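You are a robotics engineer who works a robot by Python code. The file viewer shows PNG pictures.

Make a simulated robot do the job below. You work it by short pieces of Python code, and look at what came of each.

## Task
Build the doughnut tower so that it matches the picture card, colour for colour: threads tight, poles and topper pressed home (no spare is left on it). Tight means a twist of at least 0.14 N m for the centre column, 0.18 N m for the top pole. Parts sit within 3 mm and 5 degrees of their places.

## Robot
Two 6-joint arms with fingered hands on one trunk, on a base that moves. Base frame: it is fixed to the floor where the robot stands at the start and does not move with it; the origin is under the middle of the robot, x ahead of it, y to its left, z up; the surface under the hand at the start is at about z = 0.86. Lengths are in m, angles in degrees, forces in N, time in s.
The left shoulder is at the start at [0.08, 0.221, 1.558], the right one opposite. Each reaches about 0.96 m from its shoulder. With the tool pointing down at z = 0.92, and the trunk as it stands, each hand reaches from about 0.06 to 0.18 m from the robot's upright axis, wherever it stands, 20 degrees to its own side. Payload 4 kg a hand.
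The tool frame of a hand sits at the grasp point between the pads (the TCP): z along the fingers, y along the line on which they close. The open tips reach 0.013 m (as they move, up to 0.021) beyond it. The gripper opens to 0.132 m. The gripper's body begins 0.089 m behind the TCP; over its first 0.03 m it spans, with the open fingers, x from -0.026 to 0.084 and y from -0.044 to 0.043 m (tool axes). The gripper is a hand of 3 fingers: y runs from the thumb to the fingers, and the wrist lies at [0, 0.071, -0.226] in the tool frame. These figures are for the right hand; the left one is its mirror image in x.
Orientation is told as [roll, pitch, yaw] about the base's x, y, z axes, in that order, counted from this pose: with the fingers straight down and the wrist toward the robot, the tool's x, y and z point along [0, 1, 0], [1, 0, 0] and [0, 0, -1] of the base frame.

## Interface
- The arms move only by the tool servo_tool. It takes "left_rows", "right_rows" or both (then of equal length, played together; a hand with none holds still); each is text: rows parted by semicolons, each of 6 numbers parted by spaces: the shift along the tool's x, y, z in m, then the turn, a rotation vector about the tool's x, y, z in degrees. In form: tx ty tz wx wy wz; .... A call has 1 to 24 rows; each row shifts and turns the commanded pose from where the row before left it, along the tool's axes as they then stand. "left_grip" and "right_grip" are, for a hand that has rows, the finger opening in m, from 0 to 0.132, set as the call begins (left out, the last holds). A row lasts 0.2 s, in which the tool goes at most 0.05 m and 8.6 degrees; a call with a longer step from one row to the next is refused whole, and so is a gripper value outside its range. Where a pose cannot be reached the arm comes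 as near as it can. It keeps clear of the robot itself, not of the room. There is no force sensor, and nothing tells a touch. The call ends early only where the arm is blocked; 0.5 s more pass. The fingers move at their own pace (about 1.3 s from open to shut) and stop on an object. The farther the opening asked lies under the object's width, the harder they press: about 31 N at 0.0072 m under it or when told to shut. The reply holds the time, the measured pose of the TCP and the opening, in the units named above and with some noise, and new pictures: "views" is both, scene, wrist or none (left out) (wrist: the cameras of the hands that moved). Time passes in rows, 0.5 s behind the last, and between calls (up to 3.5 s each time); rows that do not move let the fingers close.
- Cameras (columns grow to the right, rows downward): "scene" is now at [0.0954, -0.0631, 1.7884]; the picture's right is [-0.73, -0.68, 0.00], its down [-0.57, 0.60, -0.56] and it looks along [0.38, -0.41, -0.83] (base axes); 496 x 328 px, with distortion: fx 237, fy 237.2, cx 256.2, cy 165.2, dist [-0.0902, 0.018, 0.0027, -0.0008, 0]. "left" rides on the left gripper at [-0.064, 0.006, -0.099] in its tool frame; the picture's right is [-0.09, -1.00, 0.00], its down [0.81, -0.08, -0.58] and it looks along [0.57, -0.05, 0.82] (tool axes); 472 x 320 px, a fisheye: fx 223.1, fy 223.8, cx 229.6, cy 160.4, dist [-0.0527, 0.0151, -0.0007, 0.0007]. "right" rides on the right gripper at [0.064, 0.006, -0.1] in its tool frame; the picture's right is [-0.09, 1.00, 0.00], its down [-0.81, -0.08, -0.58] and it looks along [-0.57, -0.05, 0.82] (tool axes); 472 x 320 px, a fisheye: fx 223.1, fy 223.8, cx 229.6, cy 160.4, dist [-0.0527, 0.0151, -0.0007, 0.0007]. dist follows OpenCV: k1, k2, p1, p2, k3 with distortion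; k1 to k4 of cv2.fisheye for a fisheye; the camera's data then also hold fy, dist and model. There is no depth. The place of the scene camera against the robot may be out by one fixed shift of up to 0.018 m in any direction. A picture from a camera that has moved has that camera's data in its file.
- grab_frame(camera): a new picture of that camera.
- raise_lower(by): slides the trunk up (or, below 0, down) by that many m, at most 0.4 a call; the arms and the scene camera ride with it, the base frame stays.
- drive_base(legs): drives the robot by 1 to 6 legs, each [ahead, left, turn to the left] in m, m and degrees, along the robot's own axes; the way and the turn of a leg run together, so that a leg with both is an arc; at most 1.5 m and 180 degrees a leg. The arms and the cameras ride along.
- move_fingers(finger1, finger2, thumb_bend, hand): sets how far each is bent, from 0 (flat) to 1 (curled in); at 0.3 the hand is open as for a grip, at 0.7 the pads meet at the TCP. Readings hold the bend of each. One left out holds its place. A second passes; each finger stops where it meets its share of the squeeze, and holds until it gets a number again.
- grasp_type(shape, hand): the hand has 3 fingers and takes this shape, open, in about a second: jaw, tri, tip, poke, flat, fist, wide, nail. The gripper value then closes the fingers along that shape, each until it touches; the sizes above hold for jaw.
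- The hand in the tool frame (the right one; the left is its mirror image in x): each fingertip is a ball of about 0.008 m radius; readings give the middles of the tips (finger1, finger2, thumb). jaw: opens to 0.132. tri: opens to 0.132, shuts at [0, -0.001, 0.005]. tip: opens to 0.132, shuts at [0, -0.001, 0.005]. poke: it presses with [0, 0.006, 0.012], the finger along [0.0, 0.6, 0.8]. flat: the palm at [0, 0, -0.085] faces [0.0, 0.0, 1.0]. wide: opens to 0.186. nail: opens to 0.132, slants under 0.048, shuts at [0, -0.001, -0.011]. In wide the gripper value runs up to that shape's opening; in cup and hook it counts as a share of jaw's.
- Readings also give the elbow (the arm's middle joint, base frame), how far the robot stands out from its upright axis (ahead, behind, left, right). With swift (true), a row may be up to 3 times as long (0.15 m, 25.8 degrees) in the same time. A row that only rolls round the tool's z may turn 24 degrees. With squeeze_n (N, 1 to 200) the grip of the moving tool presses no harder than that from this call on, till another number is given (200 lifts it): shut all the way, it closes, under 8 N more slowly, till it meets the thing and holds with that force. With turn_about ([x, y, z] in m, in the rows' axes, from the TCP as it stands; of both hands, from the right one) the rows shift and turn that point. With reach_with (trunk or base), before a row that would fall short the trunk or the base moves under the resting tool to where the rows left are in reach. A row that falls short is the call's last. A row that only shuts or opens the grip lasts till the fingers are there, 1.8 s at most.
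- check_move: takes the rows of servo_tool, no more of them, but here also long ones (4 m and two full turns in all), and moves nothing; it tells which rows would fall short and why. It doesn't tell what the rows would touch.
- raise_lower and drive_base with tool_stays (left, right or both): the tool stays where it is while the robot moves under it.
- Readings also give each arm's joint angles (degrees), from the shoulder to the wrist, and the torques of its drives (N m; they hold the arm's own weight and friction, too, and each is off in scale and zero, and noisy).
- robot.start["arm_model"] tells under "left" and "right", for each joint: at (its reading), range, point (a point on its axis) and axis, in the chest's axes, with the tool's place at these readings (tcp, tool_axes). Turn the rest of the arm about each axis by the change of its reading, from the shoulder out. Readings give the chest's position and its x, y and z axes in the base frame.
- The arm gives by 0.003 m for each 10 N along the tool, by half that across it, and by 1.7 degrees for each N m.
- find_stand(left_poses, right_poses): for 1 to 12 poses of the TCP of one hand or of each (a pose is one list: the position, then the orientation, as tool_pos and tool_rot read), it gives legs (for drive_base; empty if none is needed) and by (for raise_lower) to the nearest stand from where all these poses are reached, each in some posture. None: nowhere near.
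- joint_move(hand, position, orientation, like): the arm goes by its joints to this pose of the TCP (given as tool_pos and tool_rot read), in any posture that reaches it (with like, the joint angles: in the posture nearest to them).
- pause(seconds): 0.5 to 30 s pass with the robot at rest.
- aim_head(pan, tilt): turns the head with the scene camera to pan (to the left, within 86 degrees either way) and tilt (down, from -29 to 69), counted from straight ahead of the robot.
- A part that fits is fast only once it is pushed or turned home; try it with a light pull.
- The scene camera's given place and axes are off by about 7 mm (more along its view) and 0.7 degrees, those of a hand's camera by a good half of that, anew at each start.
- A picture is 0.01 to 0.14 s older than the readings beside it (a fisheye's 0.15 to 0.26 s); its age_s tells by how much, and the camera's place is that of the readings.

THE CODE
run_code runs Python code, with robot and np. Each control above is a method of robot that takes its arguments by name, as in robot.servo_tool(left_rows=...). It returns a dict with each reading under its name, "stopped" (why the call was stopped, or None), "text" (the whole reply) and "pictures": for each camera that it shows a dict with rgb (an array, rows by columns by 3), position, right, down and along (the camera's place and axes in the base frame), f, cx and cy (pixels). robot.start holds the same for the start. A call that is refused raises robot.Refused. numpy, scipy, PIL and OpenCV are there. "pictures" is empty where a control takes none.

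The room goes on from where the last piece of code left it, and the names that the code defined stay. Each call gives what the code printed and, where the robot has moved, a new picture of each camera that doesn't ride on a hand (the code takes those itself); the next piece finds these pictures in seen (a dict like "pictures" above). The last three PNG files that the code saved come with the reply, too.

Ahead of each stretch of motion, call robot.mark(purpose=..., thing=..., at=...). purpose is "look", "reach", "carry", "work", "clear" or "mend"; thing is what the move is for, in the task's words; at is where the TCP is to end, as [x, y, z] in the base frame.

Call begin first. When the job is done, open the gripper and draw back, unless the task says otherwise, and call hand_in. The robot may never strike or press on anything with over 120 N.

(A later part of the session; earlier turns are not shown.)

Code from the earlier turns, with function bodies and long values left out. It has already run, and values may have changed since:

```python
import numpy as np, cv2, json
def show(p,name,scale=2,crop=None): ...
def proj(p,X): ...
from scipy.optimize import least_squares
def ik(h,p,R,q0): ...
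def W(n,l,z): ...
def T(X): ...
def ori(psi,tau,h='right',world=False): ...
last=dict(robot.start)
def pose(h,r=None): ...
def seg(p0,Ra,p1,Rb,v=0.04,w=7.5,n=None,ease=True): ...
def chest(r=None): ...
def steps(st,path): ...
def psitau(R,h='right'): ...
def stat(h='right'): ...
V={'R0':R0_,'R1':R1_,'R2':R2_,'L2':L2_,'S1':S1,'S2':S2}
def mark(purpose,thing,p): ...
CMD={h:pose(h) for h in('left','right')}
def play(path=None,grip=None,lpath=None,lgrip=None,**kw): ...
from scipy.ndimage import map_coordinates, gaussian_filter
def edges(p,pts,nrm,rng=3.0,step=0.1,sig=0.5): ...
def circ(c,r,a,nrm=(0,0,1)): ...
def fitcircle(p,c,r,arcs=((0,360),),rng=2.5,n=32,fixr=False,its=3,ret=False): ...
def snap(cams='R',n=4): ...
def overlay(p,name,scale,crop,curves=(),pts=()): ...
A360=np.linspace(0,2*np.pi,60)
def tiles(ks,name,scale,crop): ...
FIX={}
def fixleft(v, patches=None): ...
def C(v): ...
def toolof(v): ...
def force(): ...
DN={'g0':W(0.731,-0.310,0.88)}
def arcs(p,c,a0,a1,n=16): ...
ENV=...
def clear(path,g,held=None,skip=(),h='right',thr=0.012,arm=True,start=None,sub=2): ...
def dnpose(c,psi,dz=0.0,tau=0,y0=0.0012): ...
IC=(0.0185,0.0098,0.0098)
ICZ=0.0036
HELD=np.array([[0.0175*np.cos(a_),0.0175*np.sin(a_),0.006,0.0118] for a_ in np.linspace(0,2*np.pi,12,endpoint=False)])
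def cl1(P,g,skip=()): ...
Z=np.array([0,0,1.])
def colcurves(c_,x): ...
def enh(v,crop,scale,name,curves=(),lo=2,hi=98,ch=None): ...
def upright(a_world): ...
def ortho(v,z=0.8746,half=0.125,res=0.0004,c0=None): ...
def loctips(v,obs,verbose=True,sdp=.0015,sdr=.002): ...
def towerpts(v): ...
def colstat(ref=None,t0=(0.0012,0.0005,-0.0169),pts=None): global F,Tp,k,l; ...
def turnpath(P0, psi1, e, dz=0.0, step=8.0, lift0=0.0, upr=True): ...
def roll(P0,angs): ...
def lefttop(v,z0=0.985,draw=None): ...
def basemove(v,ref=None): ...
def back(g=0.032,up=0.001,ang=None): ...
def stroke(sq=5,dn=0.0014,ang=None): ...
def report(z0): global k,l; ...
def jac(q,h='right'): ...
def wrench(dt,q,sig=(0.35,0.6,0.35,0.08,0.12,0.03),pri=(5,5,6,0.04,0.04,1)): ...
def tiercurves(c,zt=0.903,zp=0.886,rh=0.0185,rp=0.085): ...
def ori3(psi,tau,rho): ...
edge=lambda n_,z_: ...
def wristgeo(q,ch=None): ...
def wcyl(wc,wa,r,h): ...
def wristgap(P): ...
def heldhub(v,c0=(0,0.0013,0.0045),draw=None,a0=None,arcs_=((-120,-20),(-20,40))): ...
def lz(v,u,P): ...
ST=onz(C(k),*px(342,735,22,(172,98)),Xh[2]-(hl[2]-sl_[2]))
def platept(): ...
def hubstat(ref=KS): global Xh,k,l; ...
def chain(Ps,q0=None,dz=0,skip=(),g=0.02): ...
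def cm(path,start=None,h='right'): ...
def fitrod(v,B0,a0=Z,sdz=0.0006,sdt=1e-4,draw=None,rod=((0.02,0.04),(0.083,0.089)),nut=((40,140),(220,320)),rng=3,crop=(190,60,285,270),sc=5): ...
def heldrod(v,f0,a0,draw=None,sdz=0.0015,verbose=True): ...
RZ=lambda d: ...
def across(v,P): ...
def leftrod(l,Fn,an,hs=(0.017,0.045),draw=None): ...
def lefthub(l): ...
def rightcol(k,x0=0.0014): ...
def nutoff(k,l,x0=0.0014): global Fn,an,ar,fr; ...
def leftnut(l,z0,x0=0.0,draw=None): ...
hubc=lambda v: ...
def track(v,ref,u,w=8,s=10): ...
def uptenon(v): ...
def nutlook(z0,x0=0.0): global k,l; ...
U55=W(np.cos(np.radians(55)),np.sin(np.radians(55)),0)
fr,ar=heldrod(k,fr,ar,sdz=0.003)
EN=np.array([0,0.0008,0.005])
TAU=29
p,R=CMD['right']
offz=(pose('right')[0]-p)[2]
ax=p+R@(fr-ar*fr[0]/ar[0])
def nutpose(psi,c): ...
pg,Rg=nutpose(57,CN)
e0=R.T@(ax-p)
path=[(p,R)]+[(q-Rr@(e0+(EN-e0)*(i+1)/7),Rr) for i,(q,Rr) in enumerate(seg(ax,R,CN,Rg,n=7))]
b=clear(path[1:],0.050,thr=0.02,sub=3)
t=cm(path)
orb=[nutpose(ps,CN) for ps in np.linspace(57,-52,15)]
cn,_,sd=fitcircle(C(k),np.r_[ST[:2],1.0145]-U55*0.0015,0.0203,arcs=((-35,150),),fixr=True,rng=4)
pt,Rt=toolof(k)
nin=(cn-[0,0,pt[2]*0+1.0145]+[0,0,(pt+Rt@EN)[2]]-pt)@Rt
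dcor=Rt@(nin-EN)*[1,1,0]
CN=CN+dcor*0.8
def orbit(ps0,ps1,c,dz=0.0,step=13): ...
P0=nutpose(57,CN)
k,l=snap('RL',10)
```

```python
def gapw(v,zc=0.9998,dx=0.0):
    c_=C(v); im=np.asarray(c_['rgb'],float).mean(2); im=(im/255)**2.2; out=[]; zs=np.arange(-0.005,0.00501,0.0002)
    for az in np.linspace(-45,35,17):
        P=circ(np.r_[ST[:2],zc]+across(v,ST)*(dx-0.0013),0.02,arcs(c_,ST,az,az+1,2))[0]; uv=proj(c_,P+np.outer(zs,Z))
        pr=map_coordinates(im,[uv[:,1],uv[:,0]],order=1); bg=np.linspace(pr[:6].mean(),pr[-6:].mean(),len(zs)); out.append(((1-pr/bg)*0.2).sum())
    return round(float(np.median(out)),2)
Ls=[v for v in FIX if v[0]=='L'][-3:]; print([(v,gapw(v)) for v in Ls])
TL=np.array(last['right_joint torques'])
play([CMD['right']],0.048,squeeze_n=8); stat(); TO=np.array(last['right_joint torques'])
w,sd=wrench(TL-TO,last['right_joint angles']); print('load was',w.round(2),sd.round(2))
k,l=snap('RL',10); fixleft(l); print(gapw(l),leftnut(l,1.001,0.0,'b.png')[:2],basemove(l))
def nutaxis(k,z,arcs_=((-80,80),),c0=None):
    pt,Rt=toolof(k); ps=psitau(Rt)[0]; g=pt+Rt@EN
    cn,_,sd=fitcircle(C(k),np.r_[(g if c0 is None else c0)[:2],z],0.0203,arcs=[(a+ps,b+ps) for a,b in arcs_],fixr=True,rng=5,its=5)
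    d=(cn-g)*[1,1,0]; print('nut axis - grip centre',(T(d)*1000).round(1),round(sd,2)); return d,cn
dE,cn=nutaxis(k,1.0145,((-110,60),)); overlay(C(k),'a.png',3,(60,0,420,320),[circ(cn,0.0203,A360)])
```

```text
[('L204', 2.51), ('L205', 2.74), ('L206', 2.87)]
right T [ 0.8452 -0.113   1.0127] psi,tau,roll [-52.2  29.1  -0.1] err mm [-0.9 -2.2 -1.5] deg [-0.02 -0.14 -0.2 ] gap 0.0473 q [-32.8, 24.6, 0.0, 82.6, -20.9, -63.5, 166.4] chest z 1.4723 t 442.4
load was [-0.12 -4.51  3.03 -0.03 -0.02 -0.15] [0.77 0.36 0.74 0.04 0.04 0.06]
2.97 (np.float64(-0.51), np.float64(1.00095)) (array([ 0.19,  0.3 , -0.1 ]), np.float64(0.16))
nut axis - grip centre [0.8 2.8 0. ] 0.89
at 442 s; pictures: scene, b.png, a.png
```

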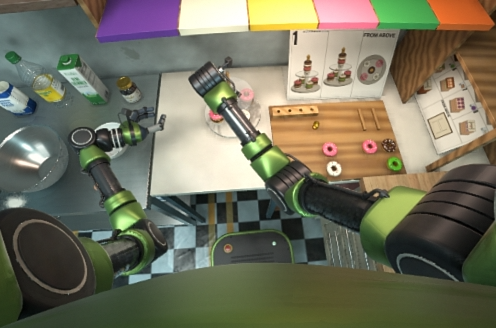

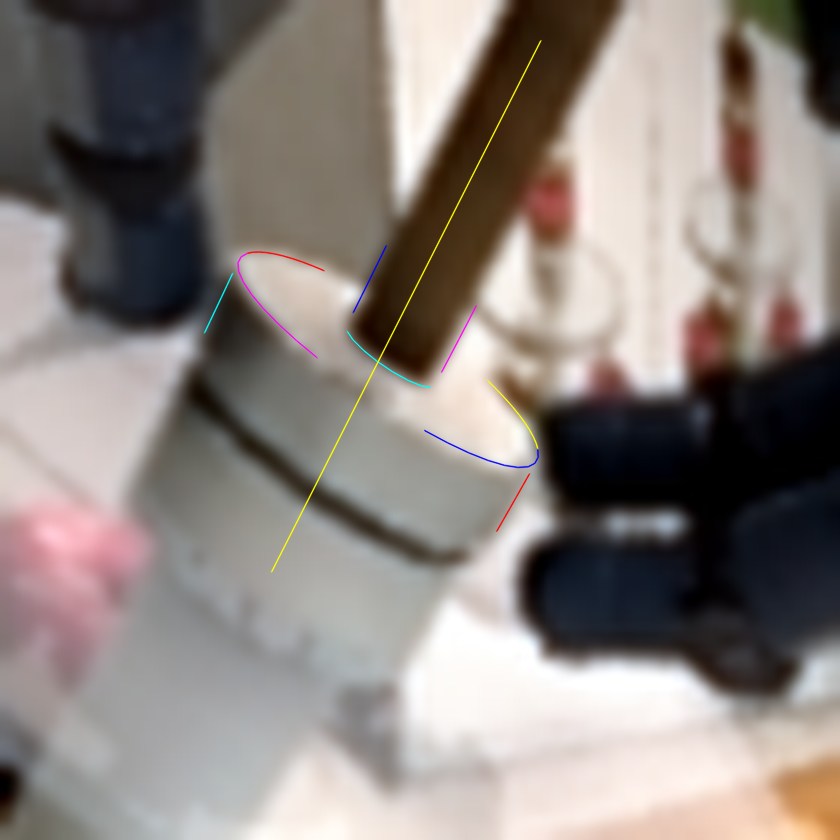

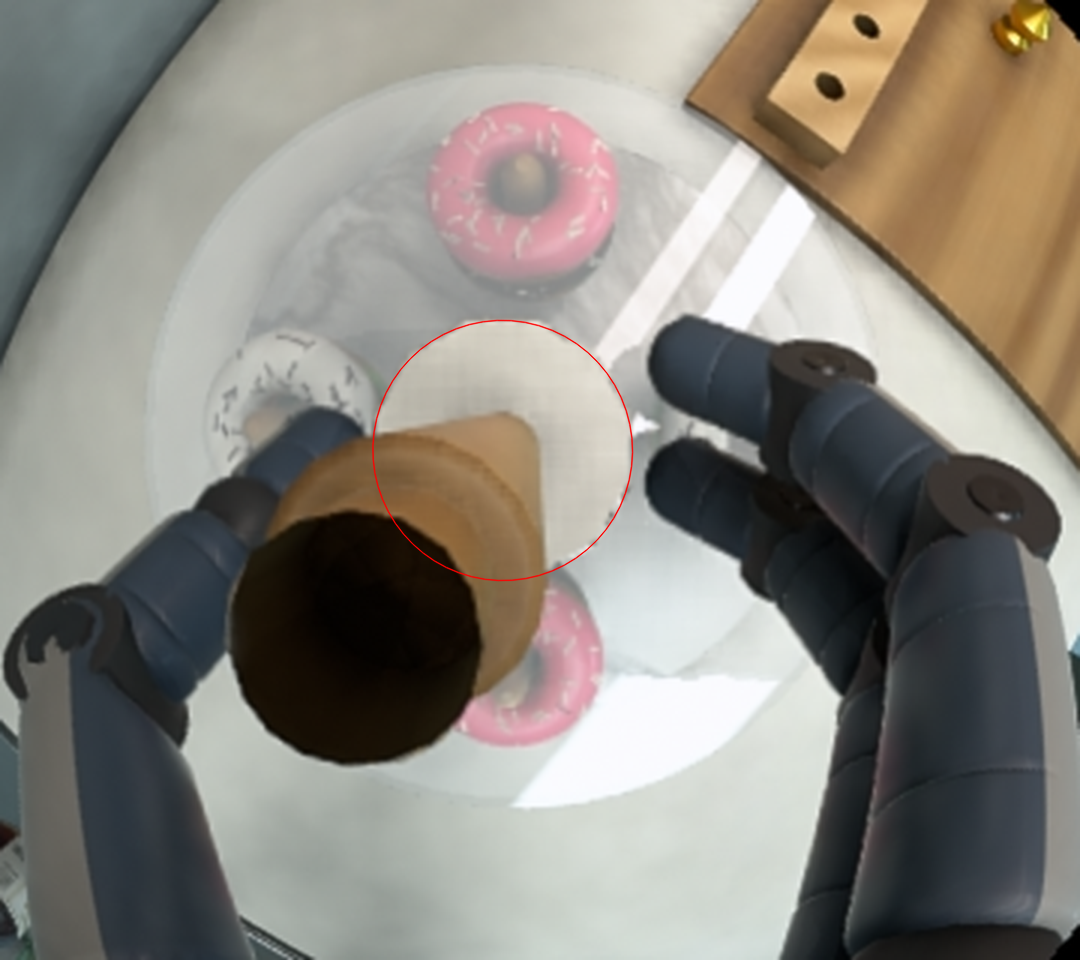

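```python
CN=CN-[0,0,0.001]; DE=W(0.0008,0.0029,0)
def npose(ps,dz=0.0): return nutpose(ps,CN+DE*(57-ps)/109+[0,0,dz])
def orbit2(ps0,ps1,z0=0.0,z1=0.0,step=14):
    n=max(2,int(np.ceil(1.3*abs(ps1-ps0)/step))); u=np.arange(1,n+1)/n; u=0.45*u+0.55*(3*u*u-2*u**3)
    return [npose(ps0+(ps1-ps0)*x,z0+(z1-z0)*min(1,0.5+2*x)) for x in u]
def nback(ps1=57,opened=False):
    ps0=psitau(CMD['right'][1])[0]
    play(([] if opened else [CMD['right']])+orbit2(ps0,ps1,0,0.001,step=17),0.048,squeeze_n=8,swift=True)
def nstroke(sq=5,push=0.0022,ps1=-52):
    ps0=psitau(CMD['right'][1])[0]
    play([CMD['right']]+orbit2(ps0,ps1,0.001,0.001-push),0.0,squeeze_n=sq,swift=True)
NLOG=[]
def facet(k,cn):
    c_=C(k); pt,Rt=toolof(k); ps=psitau(Rt)[0]; a=np.radians(np.linspace(-85,50,110)+ps); uv=proj(c_,circ(cn,0.0203,a)); u0=proj(c_,cn)[0]; nv=uv-u0; L_=np.linalg.norm(nv,axis=1); nv/=L_[:,None]
    e_,stg=edges(c_,uv,nv,2.5); r=((e_-uv)*nv).sum(1); ah=a-np.radians(ps); A=np.c_[np.ones(len(a)),np.cos(ah),np.sin(ah),np.cos(12*ah),np.sin(12*ah)]
    x=least_squares(lambda x:A@x-r,np.zeros(5),loss='soft_l1',f_scale=0.2).x
    return round(float(np.degrees(np.arctan2(x[4],x[3]))/12),1),round(float(np.hypot(x[3],x[4])),2)
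def nreport():
    global k,l
    k,l=snap('RL',10); fixleft(l); ln=leftnut(l,ZN[0],-0.0004); ZN[0]=ln[1]; b=basemove(l)[0]
    w,sd=wrench(np.array(last['right_joint torques'])-TO,last['right_joint angles'],pri=(5,5,6,0.08,0.08,1))
    d,cn=nutaxis(k,ln[1]+0.0135,((-90,50),))
    NLOG.append((k,l,last['right_joint torques'])); print('t',last['t'],'gap',gapw(l,dx=ln[0]/1000),'nut',ln[:2],'base',b,'w',w.round(2),'facet',facet(k,cn),'grip',last['right_finger_gap'])
    return b
ZN=[1.001]
print(facet(k,cn))
nback(opened=True); k=snap('R',8); d,cn=nutaxis(k,1.0145,((-90,50),)); print(facet(k,cn))
assert np.linalg.norm(d)<0.0035
nstroke(); nreport()
nback(); k=snap('R',8); d,cn=nutaxis(k,1.0145,((-90,50),)); print(facet(k,cn)); nstroke(); nreport()
tiles([x[1] for x in NLOG],'b.png',12,(352,25,398,70))
```

```text
(9.5, 0.96)
nut axis - grip centre [-0.5  1.3  0. ] 0.72
(-9.9, 0.83)
nut axis - grip centre [-0. -0.  0.] 0.88
t 448.1 gap 2.6 nut (np.float64(-0.8), np.float64(1.00066)) base [-0.15 -0.12 -0.4 ] w [ 0.89  1.4  -0.21 -0.04 -0.03 -0.24] facet (-0.8, 0.43) grip 0.0359
nut axis - grip centre [-0.6  1.   0. ] 0.67
(9.6, 0.68)
nut axis - grip centre [ 0.4 -0.2  0. ] 0.81
t 455.5 gap 2.47 nut (np.float64(-0.37), np.float64(1.00041)) base [ 0.26 -0.27 -0.24] w [ 2.56  1.8  -1.39  0.   -0.04 -0.19] facet (10.1, 0.72) grip 0.0372
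at 455 s; pictures: scene, b.png
```

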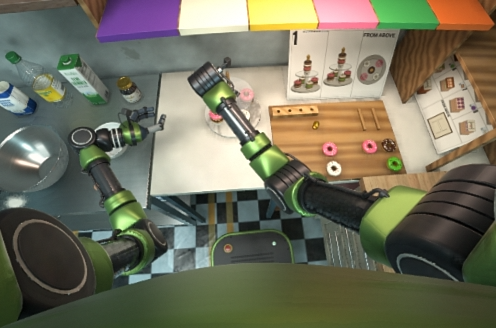

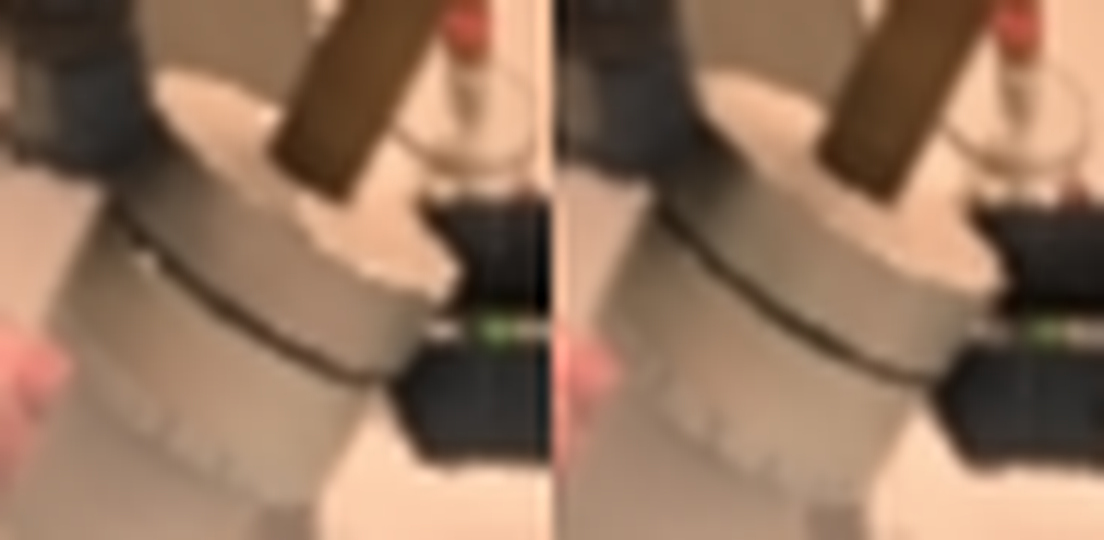

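```python
TO=np.mean([x[2] for x in NLOG],0); DE=W(0.0004,0.0024,0); CN=CN+W(-0.0003,0.0004,0)
for i in range(5):
    CN=CN-[0,0,0.00028]
    nback(); k=snap('R',8); d,cn=nutaxis(k,ZN[0]+0.0135,((-90,50),)); print(facet(k,cn)); nstroke(); b=nreport()
    w,sd=wrench(np.array(last['right_joint torques'])-TO,last['right_joint angles'],pri=(5,5,6,0.08,0.08,1))
    if abs(b[2])>1.5 or np.hypot(*b[:2])>4 or w[5]<-0.11: break
tiles([x[1] for x in NLOG[-3:]],'b.png',10,(352,25,398,70))
```

```text
nut axis - grip centre [-0.5  1.2  0. ] 0.5
(-6.9, 0.62)
nut axis - grip centre [ 0.1 -0.3  0. ] 0.85
t 462.6 gap 2.05 nut (np.float64(-0.9), np.float64(1.00017)) base [-0.09 -0.18 -0.38] w [-1.77 -0.99 -0.82 -0.01  0.   -0.07] facet (-2.4, 0.5) grip 0.0347
nut axis - grip centre [-0.9  0.5  0. ] 0.76
(10.2, 0.75)
nut axis - grip centre [ 0.3 -0.4  0. ] 0.82
t 469.5 gap 1.9 nut (np.float64(-0.86), np.float64(0.99997)) base [-0.08 -0.4  -0.36] w [-1.22 -0.51 -1.46  0.02  0.02 -0.05] facet (9.6, 0.65) grip 0.0363
nut axis - grip centre [-0.6  1.1  0. ] 0.79
(-9.1, 0.81)
nut axis - grip centre [-0.   0.2  0. ] 0.86
t 476.4 gap 1.63 nut (np.float64(-0.38), np.float64(0.99923)) base [ 0.12  0.25 -0.38] w [ 0.36  0.43 -0.14  0.02  0.02 -0.05] facet (-2.2, 0.57) grip 0.0367
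nut axis - grip centre [-0.2  0.8  0. ] 0.72
(10.0, 0.72)
nut axis - grip centre [-0.1 -0.7  0. ] 0.82
t 483.0 gap 1.62 nut (np.float64(-0.83), np.float64(0.99941)) base [-0.04 -0.47 -0.36] w [ 1.01 -2.45  1.72 -0.05 -0.02  0.05] facet (10.8, 0.45) grip 0.0361
nut axis - grip centre [-0.4  0.6  0. ] 0.54
(-6.9, 0.76)
nut axis - grip centre [-0.1 -0.1  0. ] 0.86
t 490.1 gap 1.06 nut (np.float64(-0.72), np.float64(0.99907)) base [ 0.   -0.34 -0.35] w [-1.67  0.42 -0.26 -0.    0.02 -0.03] facet (-0.0, 0.39) grip 0.0377
at 490 s; pictures: scene, b.png
```

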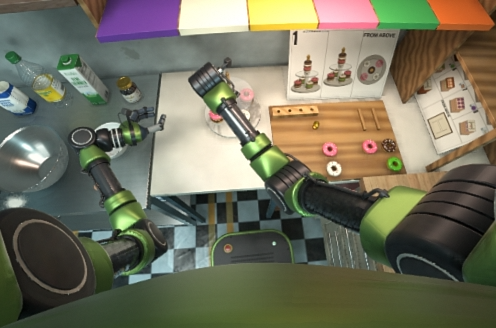

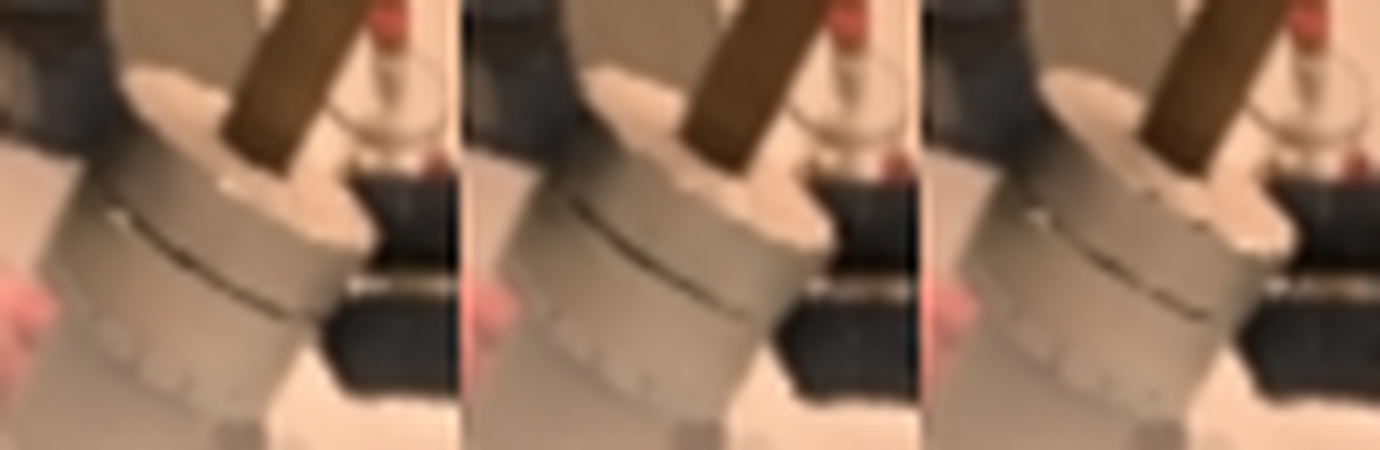

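```python
TO=np.mean([x[2] for x in NLOG],0); print([round(float(wrench(np.array(x[2])-TO,last['right_joint angles'],pri=(5,5,6,0.08,0.08,1))[0][5]),2) for x in NLOG])
for i in range(3):
    CN=CN-[0,0,0.00025]
    nback(); k=snap('R',8); d,cn=nutaxis(k,ZN[0]+0.0135,((-90,50),)); print(facet(k,cn)); nstroke(); b=nreport()
    w,sd=wrench(np.array(last['right_joint torques'])-TO,last['right_joint angles'],pri=(5,5,6,0.08,0.08,1))
    if abs(b[2])>1.5 or np.hypot(*b[:2])>4 or w[5]<-0.09: break
tiles([x[1] for x in NLOG[-3:]],'b.png',10,(352,25,398,70))
```

```text
[0.0, 0.04, -0.05, -0.03, -0.03, 0.07, -0.01]
nut axis - grip centre [-0.9  1.2  0. ] 0.65
(8.4, 0.83)
nut axis - grip centre [ 0.7 -0.5  0. ] 0.62
t 496.7 gap 0.87 nut (np.float64(-0.6), np.float64(0.99858)) base [ 0.06  0.01 -0.34] w [-0.56 -0.08  1.15 -0.03 -0.01  0.02] facet (11.1, 0.81) grip 0.0363
nut axis - grip centre [-0.4  0.8  0. ] 0.7
(-6.4, 0.71)
nut axis - grip centre [ 0.1 -0.   0. ] 0.8
t 503.8 gap 0.62 nut (np.float64(-0.56), np.float64(0.99829)) base [ 0.13 -0.01 -0.34] w [-0.5  -0.6   1.31 -0.03 -0.01 -0.03] facet (-1.1, 0.48) grip 0.0348
nut axis - grip centre [-1.4  0.8  0. ] 0.75
(8.4, 0.76)
nut axis - grip centre [-0.4 -0.3  0. ] 0.67
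t 510.7 gap 0.6 nut (np.float64(-0.8), np.float64(0.99801)) base [-0.3   0.19 -0.49] w [-1.72  0.06  2.71 -0.02  0.01 -0.02] facet (-1.9, 0.61) grip 0.0361
at 511 s; pictures: scene, b.png
```

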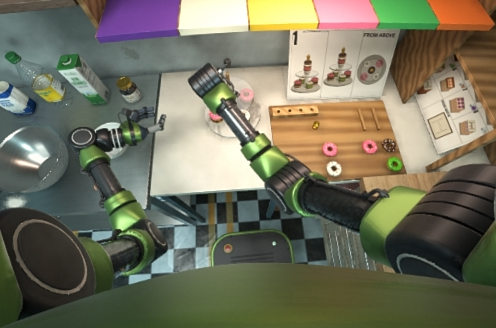

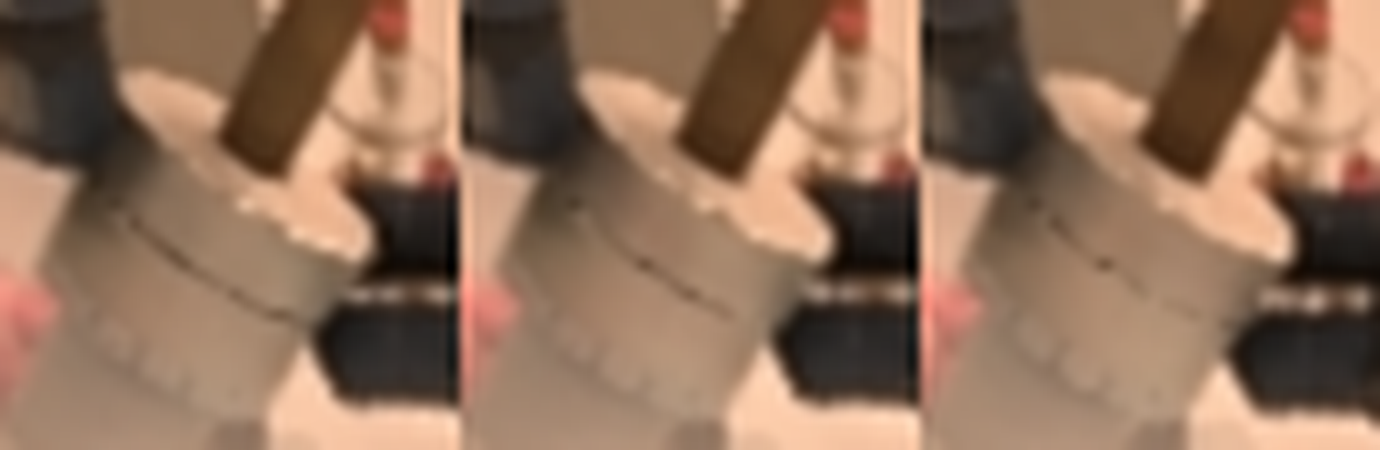

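```python
TO=np.mean([x[2] for x in NLOG[:-1]],0); CN=CN+[0,0,0.0008]
nback(ps1=-22); k=snap('R',8); d,cn=nutaxis(k,ZN[0]+0.0135,((-90,50),)); print('open',facet(k,cn))
play([CMD['right']],0.0,squeeze_n=13); print(last['right_finger_gap'],last['right_fingertips'])
k=snap('R',8); d,cn=nutaxis(k,ZN[0]+0.0135,((-90,50),)); print('closed',facet(k,cn))
for ps in(-32,-42,-52):
    play([npose(ps+5,0.0),npose(ps,0.0)]); b=nreport(); print('   ',last['right_joint torques'],last['right_fingertips'])
    if abs(b[2])>1.8 or np.hypot(*b[:2])>5: break
show(V[k],'a.png',3,(60,0,420,320)); tiles([x[1] for x in NLOG[-3:]],'b.png',10,(352,25,398,70))
```

```text
nut axis - grip centre [-0.   0.4  0. ] 0.84
open (-0.3, 0.95)
0.0352 [[0.0117, 0.0252, 0.0043], [-0.0123, 0.0255, 0.0049], [-0.0001, -0.0264, 0.003]]
nut axis - grip centre [-1.   0.7  0. ] 0.79
closed (-3.4, 0.49)
nut axis - grip centre [-0.5  0.5  0. ] 0.84
t 515.9 gap 0.39 nut (np.float64(-1.15), np.float64(0.99798)) base [ 0.2   0.01 -0.29] w [-2.81  0.88  0.03  0.09  0.02 -0.04] facet (2.7, 0.62) grip 0.0348
    [-1.33, 15.75, -0.59, 6.8, 0.24, 0.36, 0.47] [[0.0121, 0.0251, 0.0062], [-0.0123, 0.0255, 0.0049], [-0.0009, -0.025, 0.0034]]
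nut axis - grip centre [-0.1  0.   0. ] 0.64
t 516.9 gap 0.21 nut (np.float64(-1.34), np.float64(0.99818)) base [-0.48  0.1  -0.49] w [-2.98  0.31  0.32  0.04 -0.01 -0.14] facet (6.0, 0.77) grip 0.0345
    [-1.32, 15.63, -0.51, 6.84, -0.02, 0.29, 0.46] [[0.0121, 0.0251, 0.0062], [-0.0123, 0.0255, 0.0049], [-0.0009, -0.025, 0.0034]]
nut axis - grip centre [ 0.1 -1.1  0. ] 1.27
t 518.0 gap 0.62 nut (np.float64(-1.42), np.float64(0.99841)) base [-0.46 -0.15 -0.29] w [ 0.34 -5.29  2.74 -0.06 -0.07 -0.27] facet (10.5, 0.21) grip 0.0344
    [1.95, 16.83, -0.54, 7.26, -1.95, 0.35, -0.18] [[0.012, 0.026, 0.0062], [-0.0126, 0.0232, 0.0049], [-0.0009, -0.025, 0.0034]]
at 518 s; pictures: scene, a.png, b.png
```

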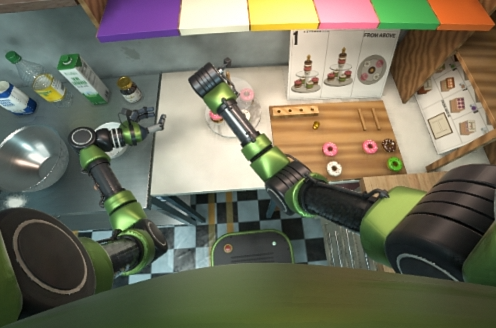

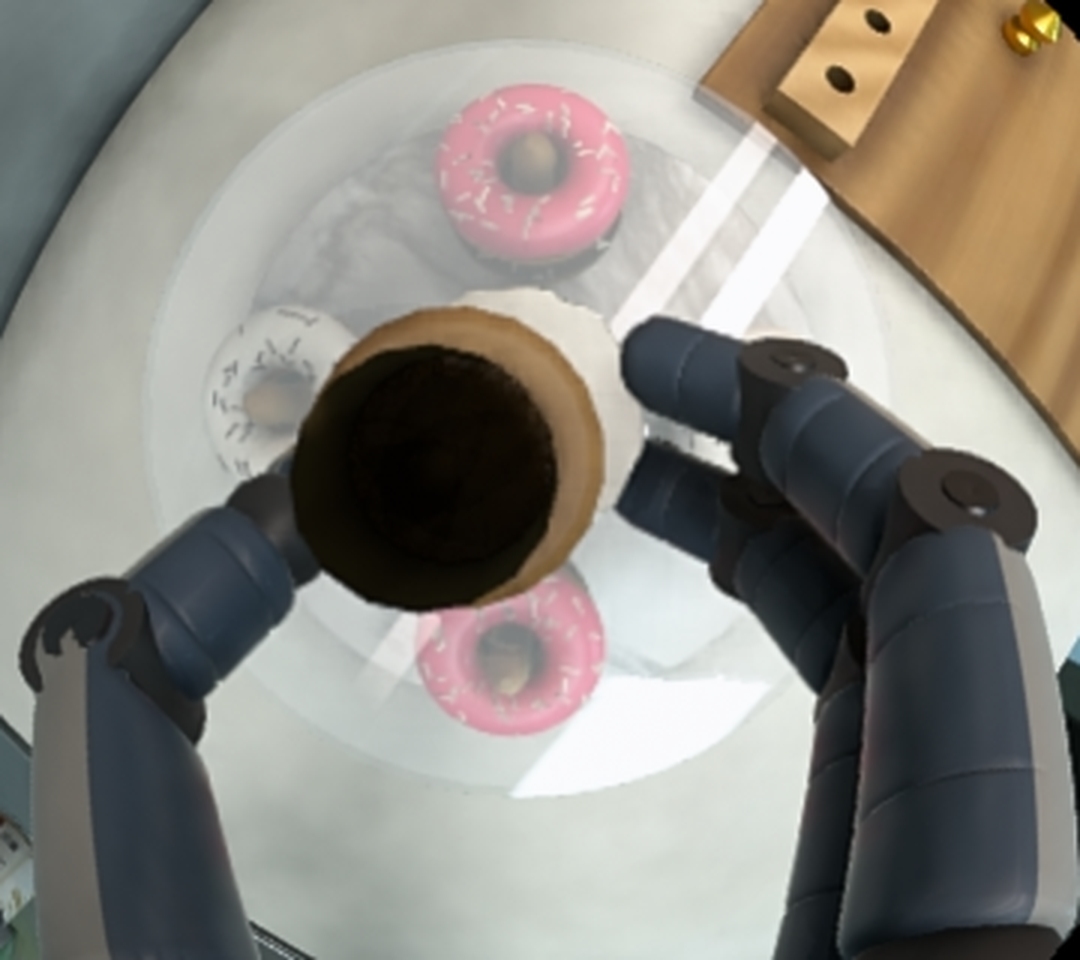

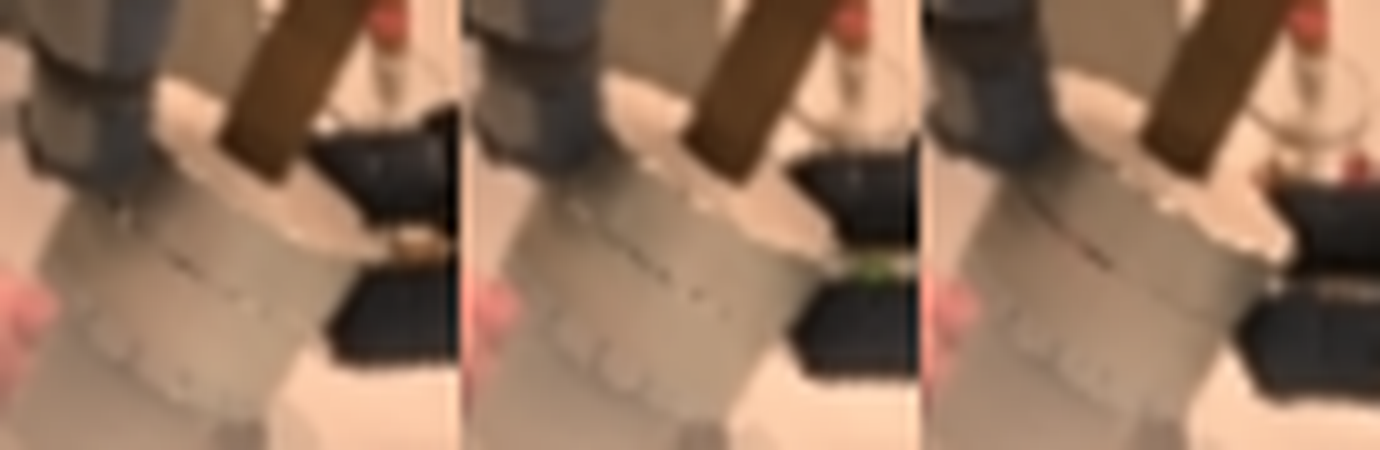

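```python
CN=CN+[0,0,0.001]
play([CMD['right']]+orbit2(-52,-32,0,0.001,step=9),0.046,squeeze_n=8)
k=snap('R',8); d,cn=nutaxis(k,0.998+0.0135,((-90,50),)); print('open',facet(k,cn)); k1=k
CN=CN+d*0.6; P0=npose(-32,0.001)
play([P0,P0],0.0,squeeze_n=17); print(last['right_finger_gap'],last['right_fingertips'],last['right_joint torques'])
for ps in(-42,-52):
    play([npose(ps+5,0.0005),npose(ps,0.0005)]); b=nreport(); print('   ',last['right_joint torques'],last['right_fingertips'])
    if abs(b[2])>1.8 or np.hypot(*b[:2])>5: break
tiles([k1,k],'a.png',4,(160,70,310,210)); tiles([x[1] for x in NLOG[-3:]],'b.png',10,(352,25,398,70))
```

```text
nut axis - grip centre [0.1 0.2 0. ] 0.8
open (-5.2, 0.91)
0.0353 [[0.0124, 0.0251, 0.0052], [-0.0123, 0.0253, 0.0054], [-0.0001, -0.0258, 0.0031]] [-0.51, 15.04, -0.67, 6.69, 0.0, 0.44, 0.14]
nut axis - grip centre [-0.6 -0.1  0. ] 0.87
t 522.7 gap 0.46 nut (np.float64(-1.23), np.float64(0.99847)) base [-0.05 -0.47 -0.32] w [-2.35  0.64 -1.81  0.14  0.07 -0.36] facet (4.5, 0.55) grip 0.0353
    [-0.23, 15.55, -0.58, 6.18, 0.34, 0.06, 0.77] [[0.0124, 0.0251, 0.0052], [-0.0123, 0.0253, 0.0054], [-0.0002, -0.0248, 0.0028]]
nut axis - grip centre [-0.5  0.5  0. ] 1.01
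t 523.7 gap 0.4 nut (np.float64(-1.23), np.float64(0.9981)) base [-0.13 -0.24 -0.5 ] w [-4.2   0.95 -2.15  0.12  0.07 -0.48] facet (4.5, 0.75) grip 0.0353
    [-0.91, 14.82, -0.79, 5.91, 0.57, -0.35, 0.94] [[0.0124, 0.0251, 0.0052], [-0.0123, 0.0253, 0.0054], [-0.0002, -0.0248, 0.0028]]
at 524 s; pictures: scene, a.png, b.png
```

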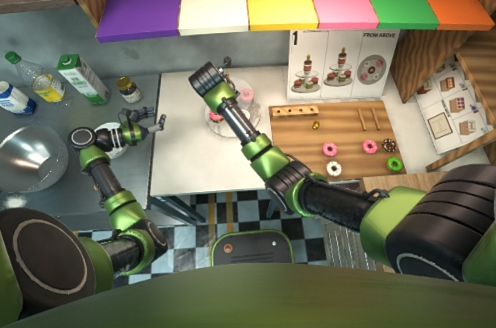

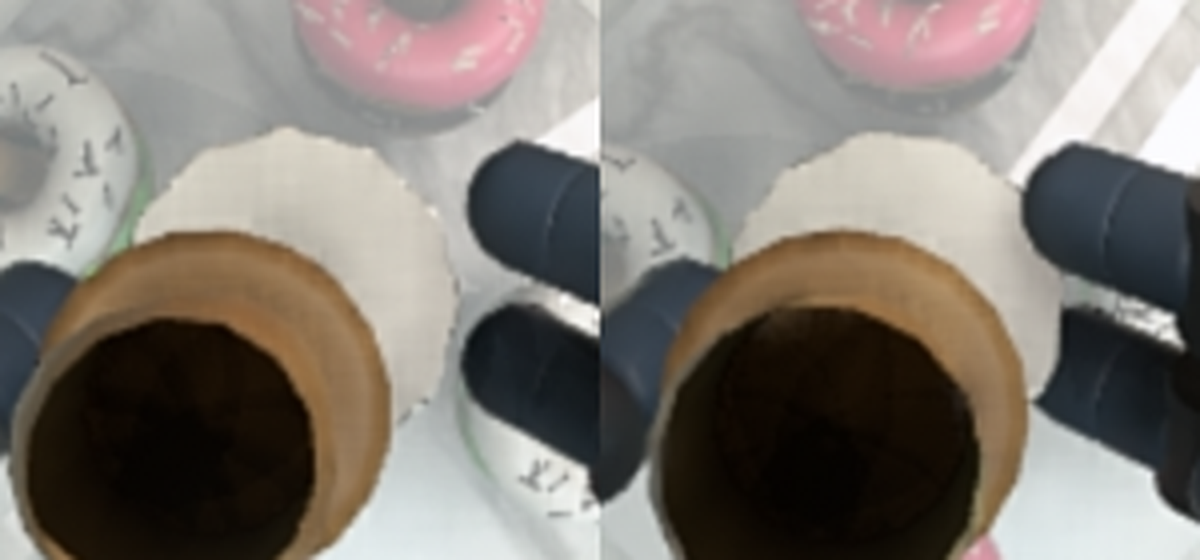

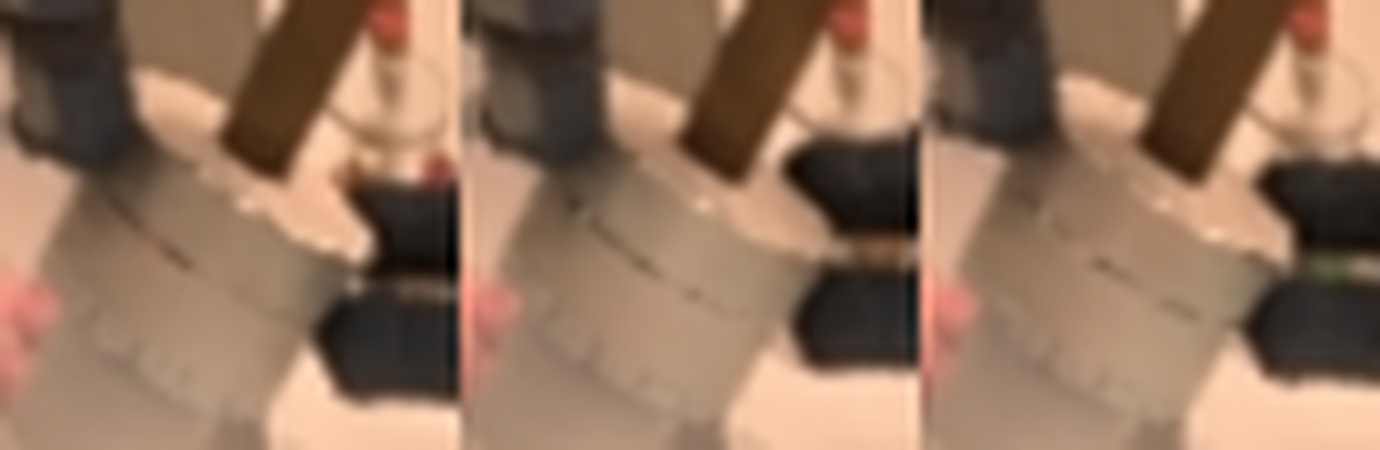

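```python
TC_=T(ST)[:2]+[-0.0012,0]
ENV['toppole']=('cyl',tuple(TC_),0.006,1.0,1.0988); ENV['topnut']=('cyl',tuple(TC_),0.0205,0.998,1.0117)
print('threading: hand / wrist gap to the shelf')
for tau in(27,30,33,36):
    print(tau,[(psi,int(dict(cl1((W(*TC_,1.12),ori(psi,tau)),0.05))['shelf']*1000),wristgap((W(*TC_,1.12),ori(psi,tau)))[0]) for psi in(-30,-20,-10,0,10)])
def qinfo(P,dz=0,shift=(0,0),q0=None):
    cp,cR=chest(); cp=cp+[0,0,dz]+W(*shift,0)
    q,e=ik('right',cR.T@(P[0]-cp),cR.T@P[1],np.array([30,0,0,100,40,-80,80.]) if q0 is None else q0)
    return 'j1 %d j2 %d j6 %d in %d%s'%(q[0],q[1],q[5],365*np.sin(np.radians(-q[1]))*np.sin(np.radians(q[0])),' X' if e>1 else '')
DN['wB2']=W(0.5615,-0.4675,0.883); DN['pA2']=W(0.641,-0.468,0.883)
for nm,psis in(('wB2',(-35,-20,-5)),('pA2',(-35,-20,-5)),('pA4',(-40,-25)),('cA5',(-45,-30))):
    for psi in psis:
        P=dnpose(DN[nm],psi,0.0035,26); Ph=dnpose(DN[nm],psi,0.04,26)
        print(nm,psi,[(a,round(float(b)*1000)) for a,b in cl1(P,0.066,(nm,'tray','table'))[:2]],' | '.join(qinfo(Ph,*o) for o in((0,),(0.1,),(0,(-0.07,0)))))
```

```text
threading: hand / wrist gap to the shelf
27 [(-30, -19, 30.4), (-20, -15, 25.7), (-10, -12, 18.1), (0, -9, 7.5), (10, -10, -3.5)]
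30 [(-30, -12, 38.0), (-20, -9, 34.1), (-10, -5, 26.8), (0, -1, 16.0), (10, -1, 2.4)]
33 [(-30, -6, 46.0), (-20, -2, 42.8), (-10, 2, 35.9), (0, 6, 25.2), (10, 6, 11.0)]
36 [(-30, 0, 54.1), (-20, 5, 51.7), (-10, 10, 45.3), (0, 11, 34.8), (10, 11, 20.4)]
wB2 -35 [('pA2', 27), ('counter', 37)] j1 33 j2 -28 j6 -74 in 98 | j1 33 j2 -26 j6 -62 in 92 | j1 25 j2 -19 j6 -71 in 50
wB2 -20 [('counter', 34), ('pA2', 38)] j1 40 j2 -25 j6 -90 in 101 | j1 40 j2 -23 j6 -79 in 95 | j1 30 j2 -16 j6 -85 in 52
wB2 -5 [('counter', 31), ('pA2', 45)] j1 43 j2 -20 j6 -104 in 89 | j1 43 j2 -19 j6 -93 in 84 | j1 34 j2 -12 j6 -99 in 43
pA2 -35 [('wB2', 11), ('topper', 59)] j1 24 j2 -17 j6 -71 in 45 | j1 24 j2 -16 j6 -58 in 43 | j1 19 j2 -7 j6 -69 in 16
pA2 -20 [('wB2', 24), ('topper', 69)] j1 30 j2 -14 j6 -85 in 46 | j1 30 j2 -13 j6 -73 in 44 | j1 24 j2 -5 j6 -81 in 13
pA2 -5 [('wB2', 37), ('pA4', 72)] j1 33 j2 -10 j6 -98 in 38 | j1 33 j2 -10 j6 -87 in 35 | j1 27 j2 -1 j6 -94 in 4
pA4 -40 [('cA5', 10), ('gB5', 25)] j1 47 j2 -4 j6 -83 in 20 | j1 47 j2 -3 j6 -71 in 16 | j1 39 j2 3 j6 -78 in -14
pA4 -25 [('cA5', 4), ('gB5', 22)] j1 50 j2 0 j6 -96 in 2 | j1 50 j2 0 j6 -84 in -1 | j1 43 j2 6 j6 -90 in -29
cA5 -45 [('gB5', 3), ('pA4', 14)] j1 53 j2 3 j6 -84 in -20 | j1 53 j2 4 j6 -72 in -25 | j1 46 j2 10 j6 -78 in -50
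cA5 -30 [('pA4', 5), ('gB5', 14)] j1 56 j2 7 j6 -96 in -41 | j1 56 j2 9 j6 -84 in -48 | j1 49 j2 14 j6 -89 in -69
at 524 s; pictures: none, as the robot has not moved
```

```python
import inspect
k,l,s=snap('RLS')
print(k,l,s)
from PIL import Image
for nm,kk in (('a',k),('b',l),('c',s)):
    im=Image.fromarray(np.clip(V[kk]['rgb'],0,255).astype(np.uint8)); im.resize((im.width*2,im.height*2),Image.LANCZOS).save(nm+'.png')
stat(); print(list(last.keys())); print({n:(T(v).round(4)) for n,v in DN.items()}); print(ENV.keys()); print(IC,ICZ,HELD.shape)
```

```text
R236 L236 S236
right T [ 0.8476 -0.1104  1.0129] psi,tau,roll [-50.8  29.2   0.1] err mm [ 1.4 -2.5 -1.4] deg [-0.22 -0.05  1.2 ] gap 0.0353 q [-32.8, 24.6, 0.0, 82.5, -20.0, -63.0, 165.1] chest z 1.4724 t 523.7
['stopped', 'text', 't', 'left_tool_pos', 'left_tool_rot', 'left_finger_gap', 'left_shape', 'left_bend', 'left_fingertips', 'left_joint angles', 'left_joint torques', 'left_elbow', 'right_tool_pos', 'right_tool_rot', 'right_finger_gap', 'right_shape', 'right_bend', 'right_fingertips', 'right_joint angles', 'right_joint torques', 'right_elbow', "right joints allow a turn about the tool's z of", 'trunk travel left (down, up)', 'robot x, y, heading', 'stands out', 'chest position', 'chest axes', 'head pan, tilt']
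{'pA2': array([ 0.641, -0.468,  0.883]), 'pA4': array([ 0.6387, -0.6271,  0.883 ]), 'cA5': array([ 0.638, -0.708,  0.883]), 'gB5': array([ 0.5595, -0.7078,  0.883 ]), 'FL0': array([ 0.9065, -0.0751,  0.9017]), 'FL1': array([ 0.9065, -0.0751,  0.9262]), 'FR0': array([ 0.8838, -0.1725,  0.9018]), 'FR1': array([ 0.8838, -0.1725,  0.9263]), 'wB2': array([ 0.5615, -0.4675,  0.883 ]), 'NR0': array([ 0.7862, -0.1503,  0.9015]), 'NR1': array([ 0.7862, -0.1503,  0.926 ]), 'NL0': array([ 0.8088, -0.0529,  0.9015]), 'NL1': array([ 0.8088, -0.0529,  0.926 ])}
dict_keys(['table', 'tray', 'rack', 'counter', 'shelf', 'wall', 'card', 'topper', 'card2', 'card3', 'column', 'stud', 'tier', 'hub', 'toppole', 'topnut'])
(0.0185, 0.0098, 0.0098) 0.0036 (12, 4)
at 524 s; pictures: a.png, b.png, c.png
```

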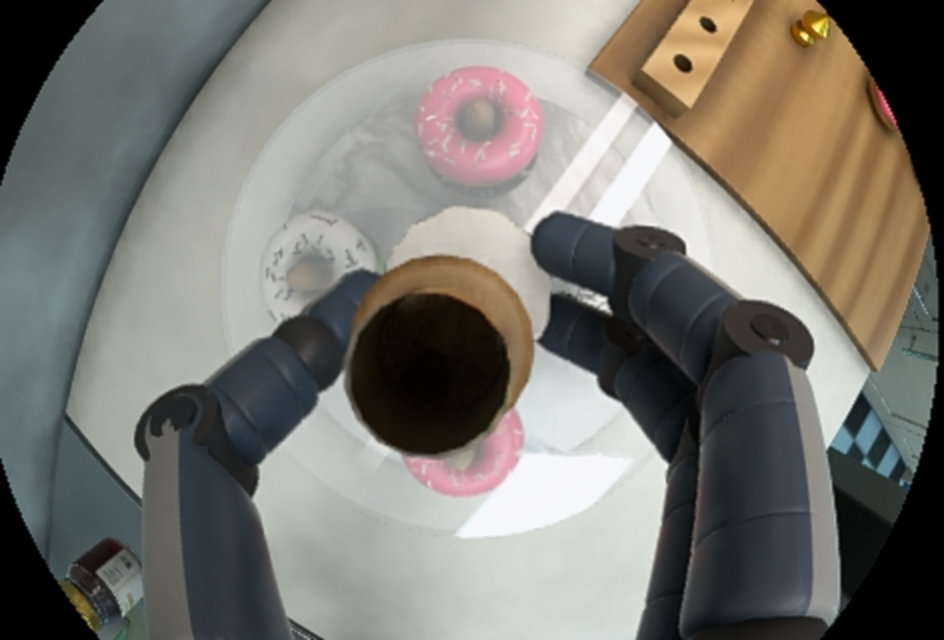

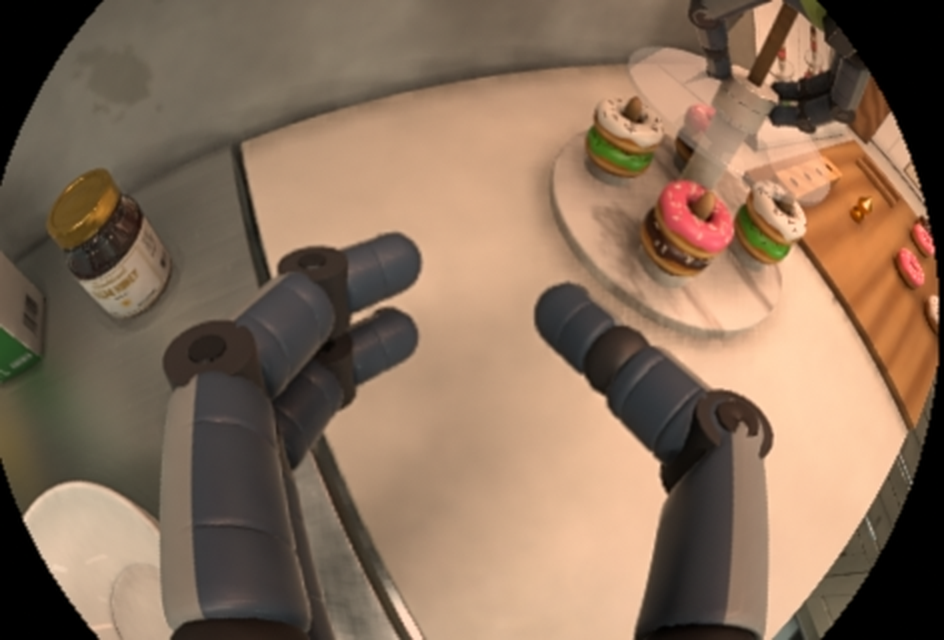

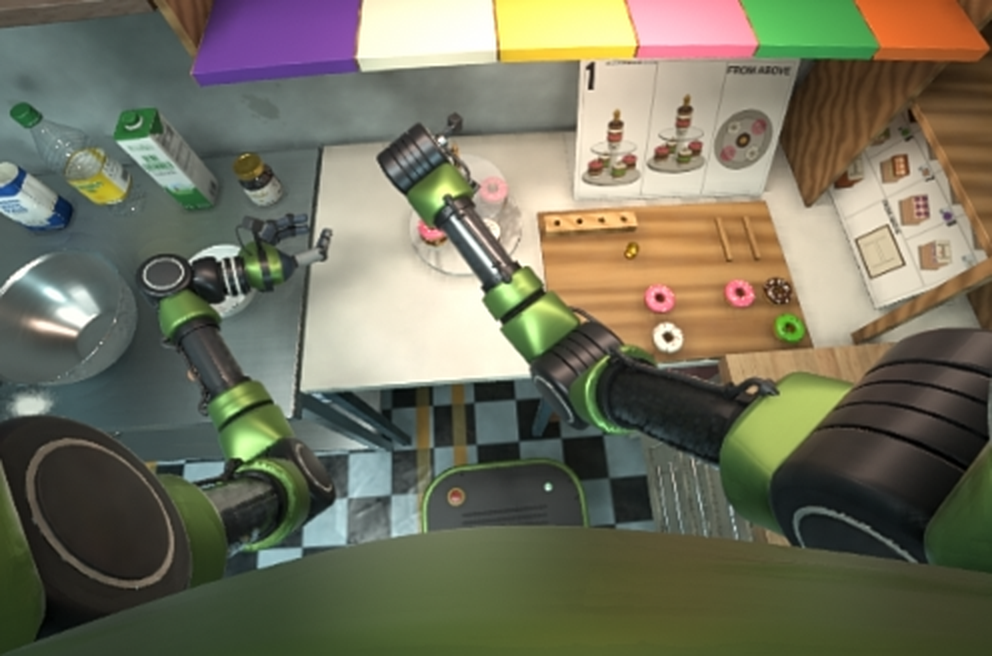

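```python
X0=W(0.745,-0.44,0.89); cand=[]
for kk,v in V.items():
    if kk[0]!='R': continue
    try:
        c=C(kk); d=X0-c['position']; dist=np.linalg.norm(d); ang=np.degrees(np.arccos(d@c['along']/dist)); u=proj(c,X0)[0]
        if 20<u[0]<450 and 20<u[1]<300 and ang<62: cand.append((dist,kk,ang,np.degrees(np.arcsin(-d[2]/dist)),u))
    except Exception as e: pass
cand.sort(key=lambda t:t[0])
for t in cand[:25]: print(t[1],'%.3f ang %.0f elev %.0f'%(t[0],t[2],t[3]),t[4].round(0))
ims=[]
for t in cand[:12]:
    u=t[4].astype(int); im=np.pad(np.asarray(V[t[1]]['rgb']).astype(np.uint8),((40,40),(40,40),(0,0)))[u[1]+8:u[1]+72,u[0]+8:u[0]+72]
    im=np.array(Image.fromarray(im).resize((320,320),Image.LANCZOS)); cv2.putText(im,t[1],(4,16),0,0.6,(255,255,255),1); ims.append(im)
Image.fromarray(np.vstack([np.hstack(ims[i:i+4]) for i in(0,4,8)])).save('a.png')
```

```text
R192 0.163 ang 27 elev 50 [135. 199.]
R191 0.164 ang 27 elev 50 [136. 202.]
R193 0.171 ang 26 elev 53 [144. 210.]
R52 0.181 ang 19 elev 47 [304. 169.]
R36 0.183 ang 28 elev 45 [336. 149.]
R37 0.183 ang 28 elev 45 [336. 149.]
R125 0.187 ang 53 elev 27 [ 30. 171.]
R190 0.187 ang 26 elev 56 [149. 219.]
R15 0.192 ang 42 elev 43 [385. 130.]
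R14 0.192 ang 42 elev 43 [385. 130.]
R51 0.199 ang 16 elev 51 [293. 155.]
R16 0.200 ang 41 elev 45 [381. 123.]
R17 0.200 ang 41 elev 45 [381. 123.]
R18 0.201 ang 41 elev 45 [381. 123.]
R35 0.203 ang 26 elev 50 [326. 135.]
R124 0.203 ang 46 elev 35 [ 54. 152.]
R11 0.208 ang 58 elev 48 [417. 271.]
R10 0.208 ang 58 elev 48 [417. 271.]
R7 0.214 ang 46 elev 43 [401. 191.]
R152 0.222 ang 11 elev 45 [253. 196.]
R13 0.223 ang 38 elev 51 [365. 108.]
R153 0.223 ang 11 elev 45 [251. 197.]
R151 0.252 ang 5 elev 50 [243. 177.]
R182 0.284 ang 44 elev 26 [131. 296.]
R179 0.287 ang 45 elev 32 [122. 293.]
at 524 s; pictures: a.png
```

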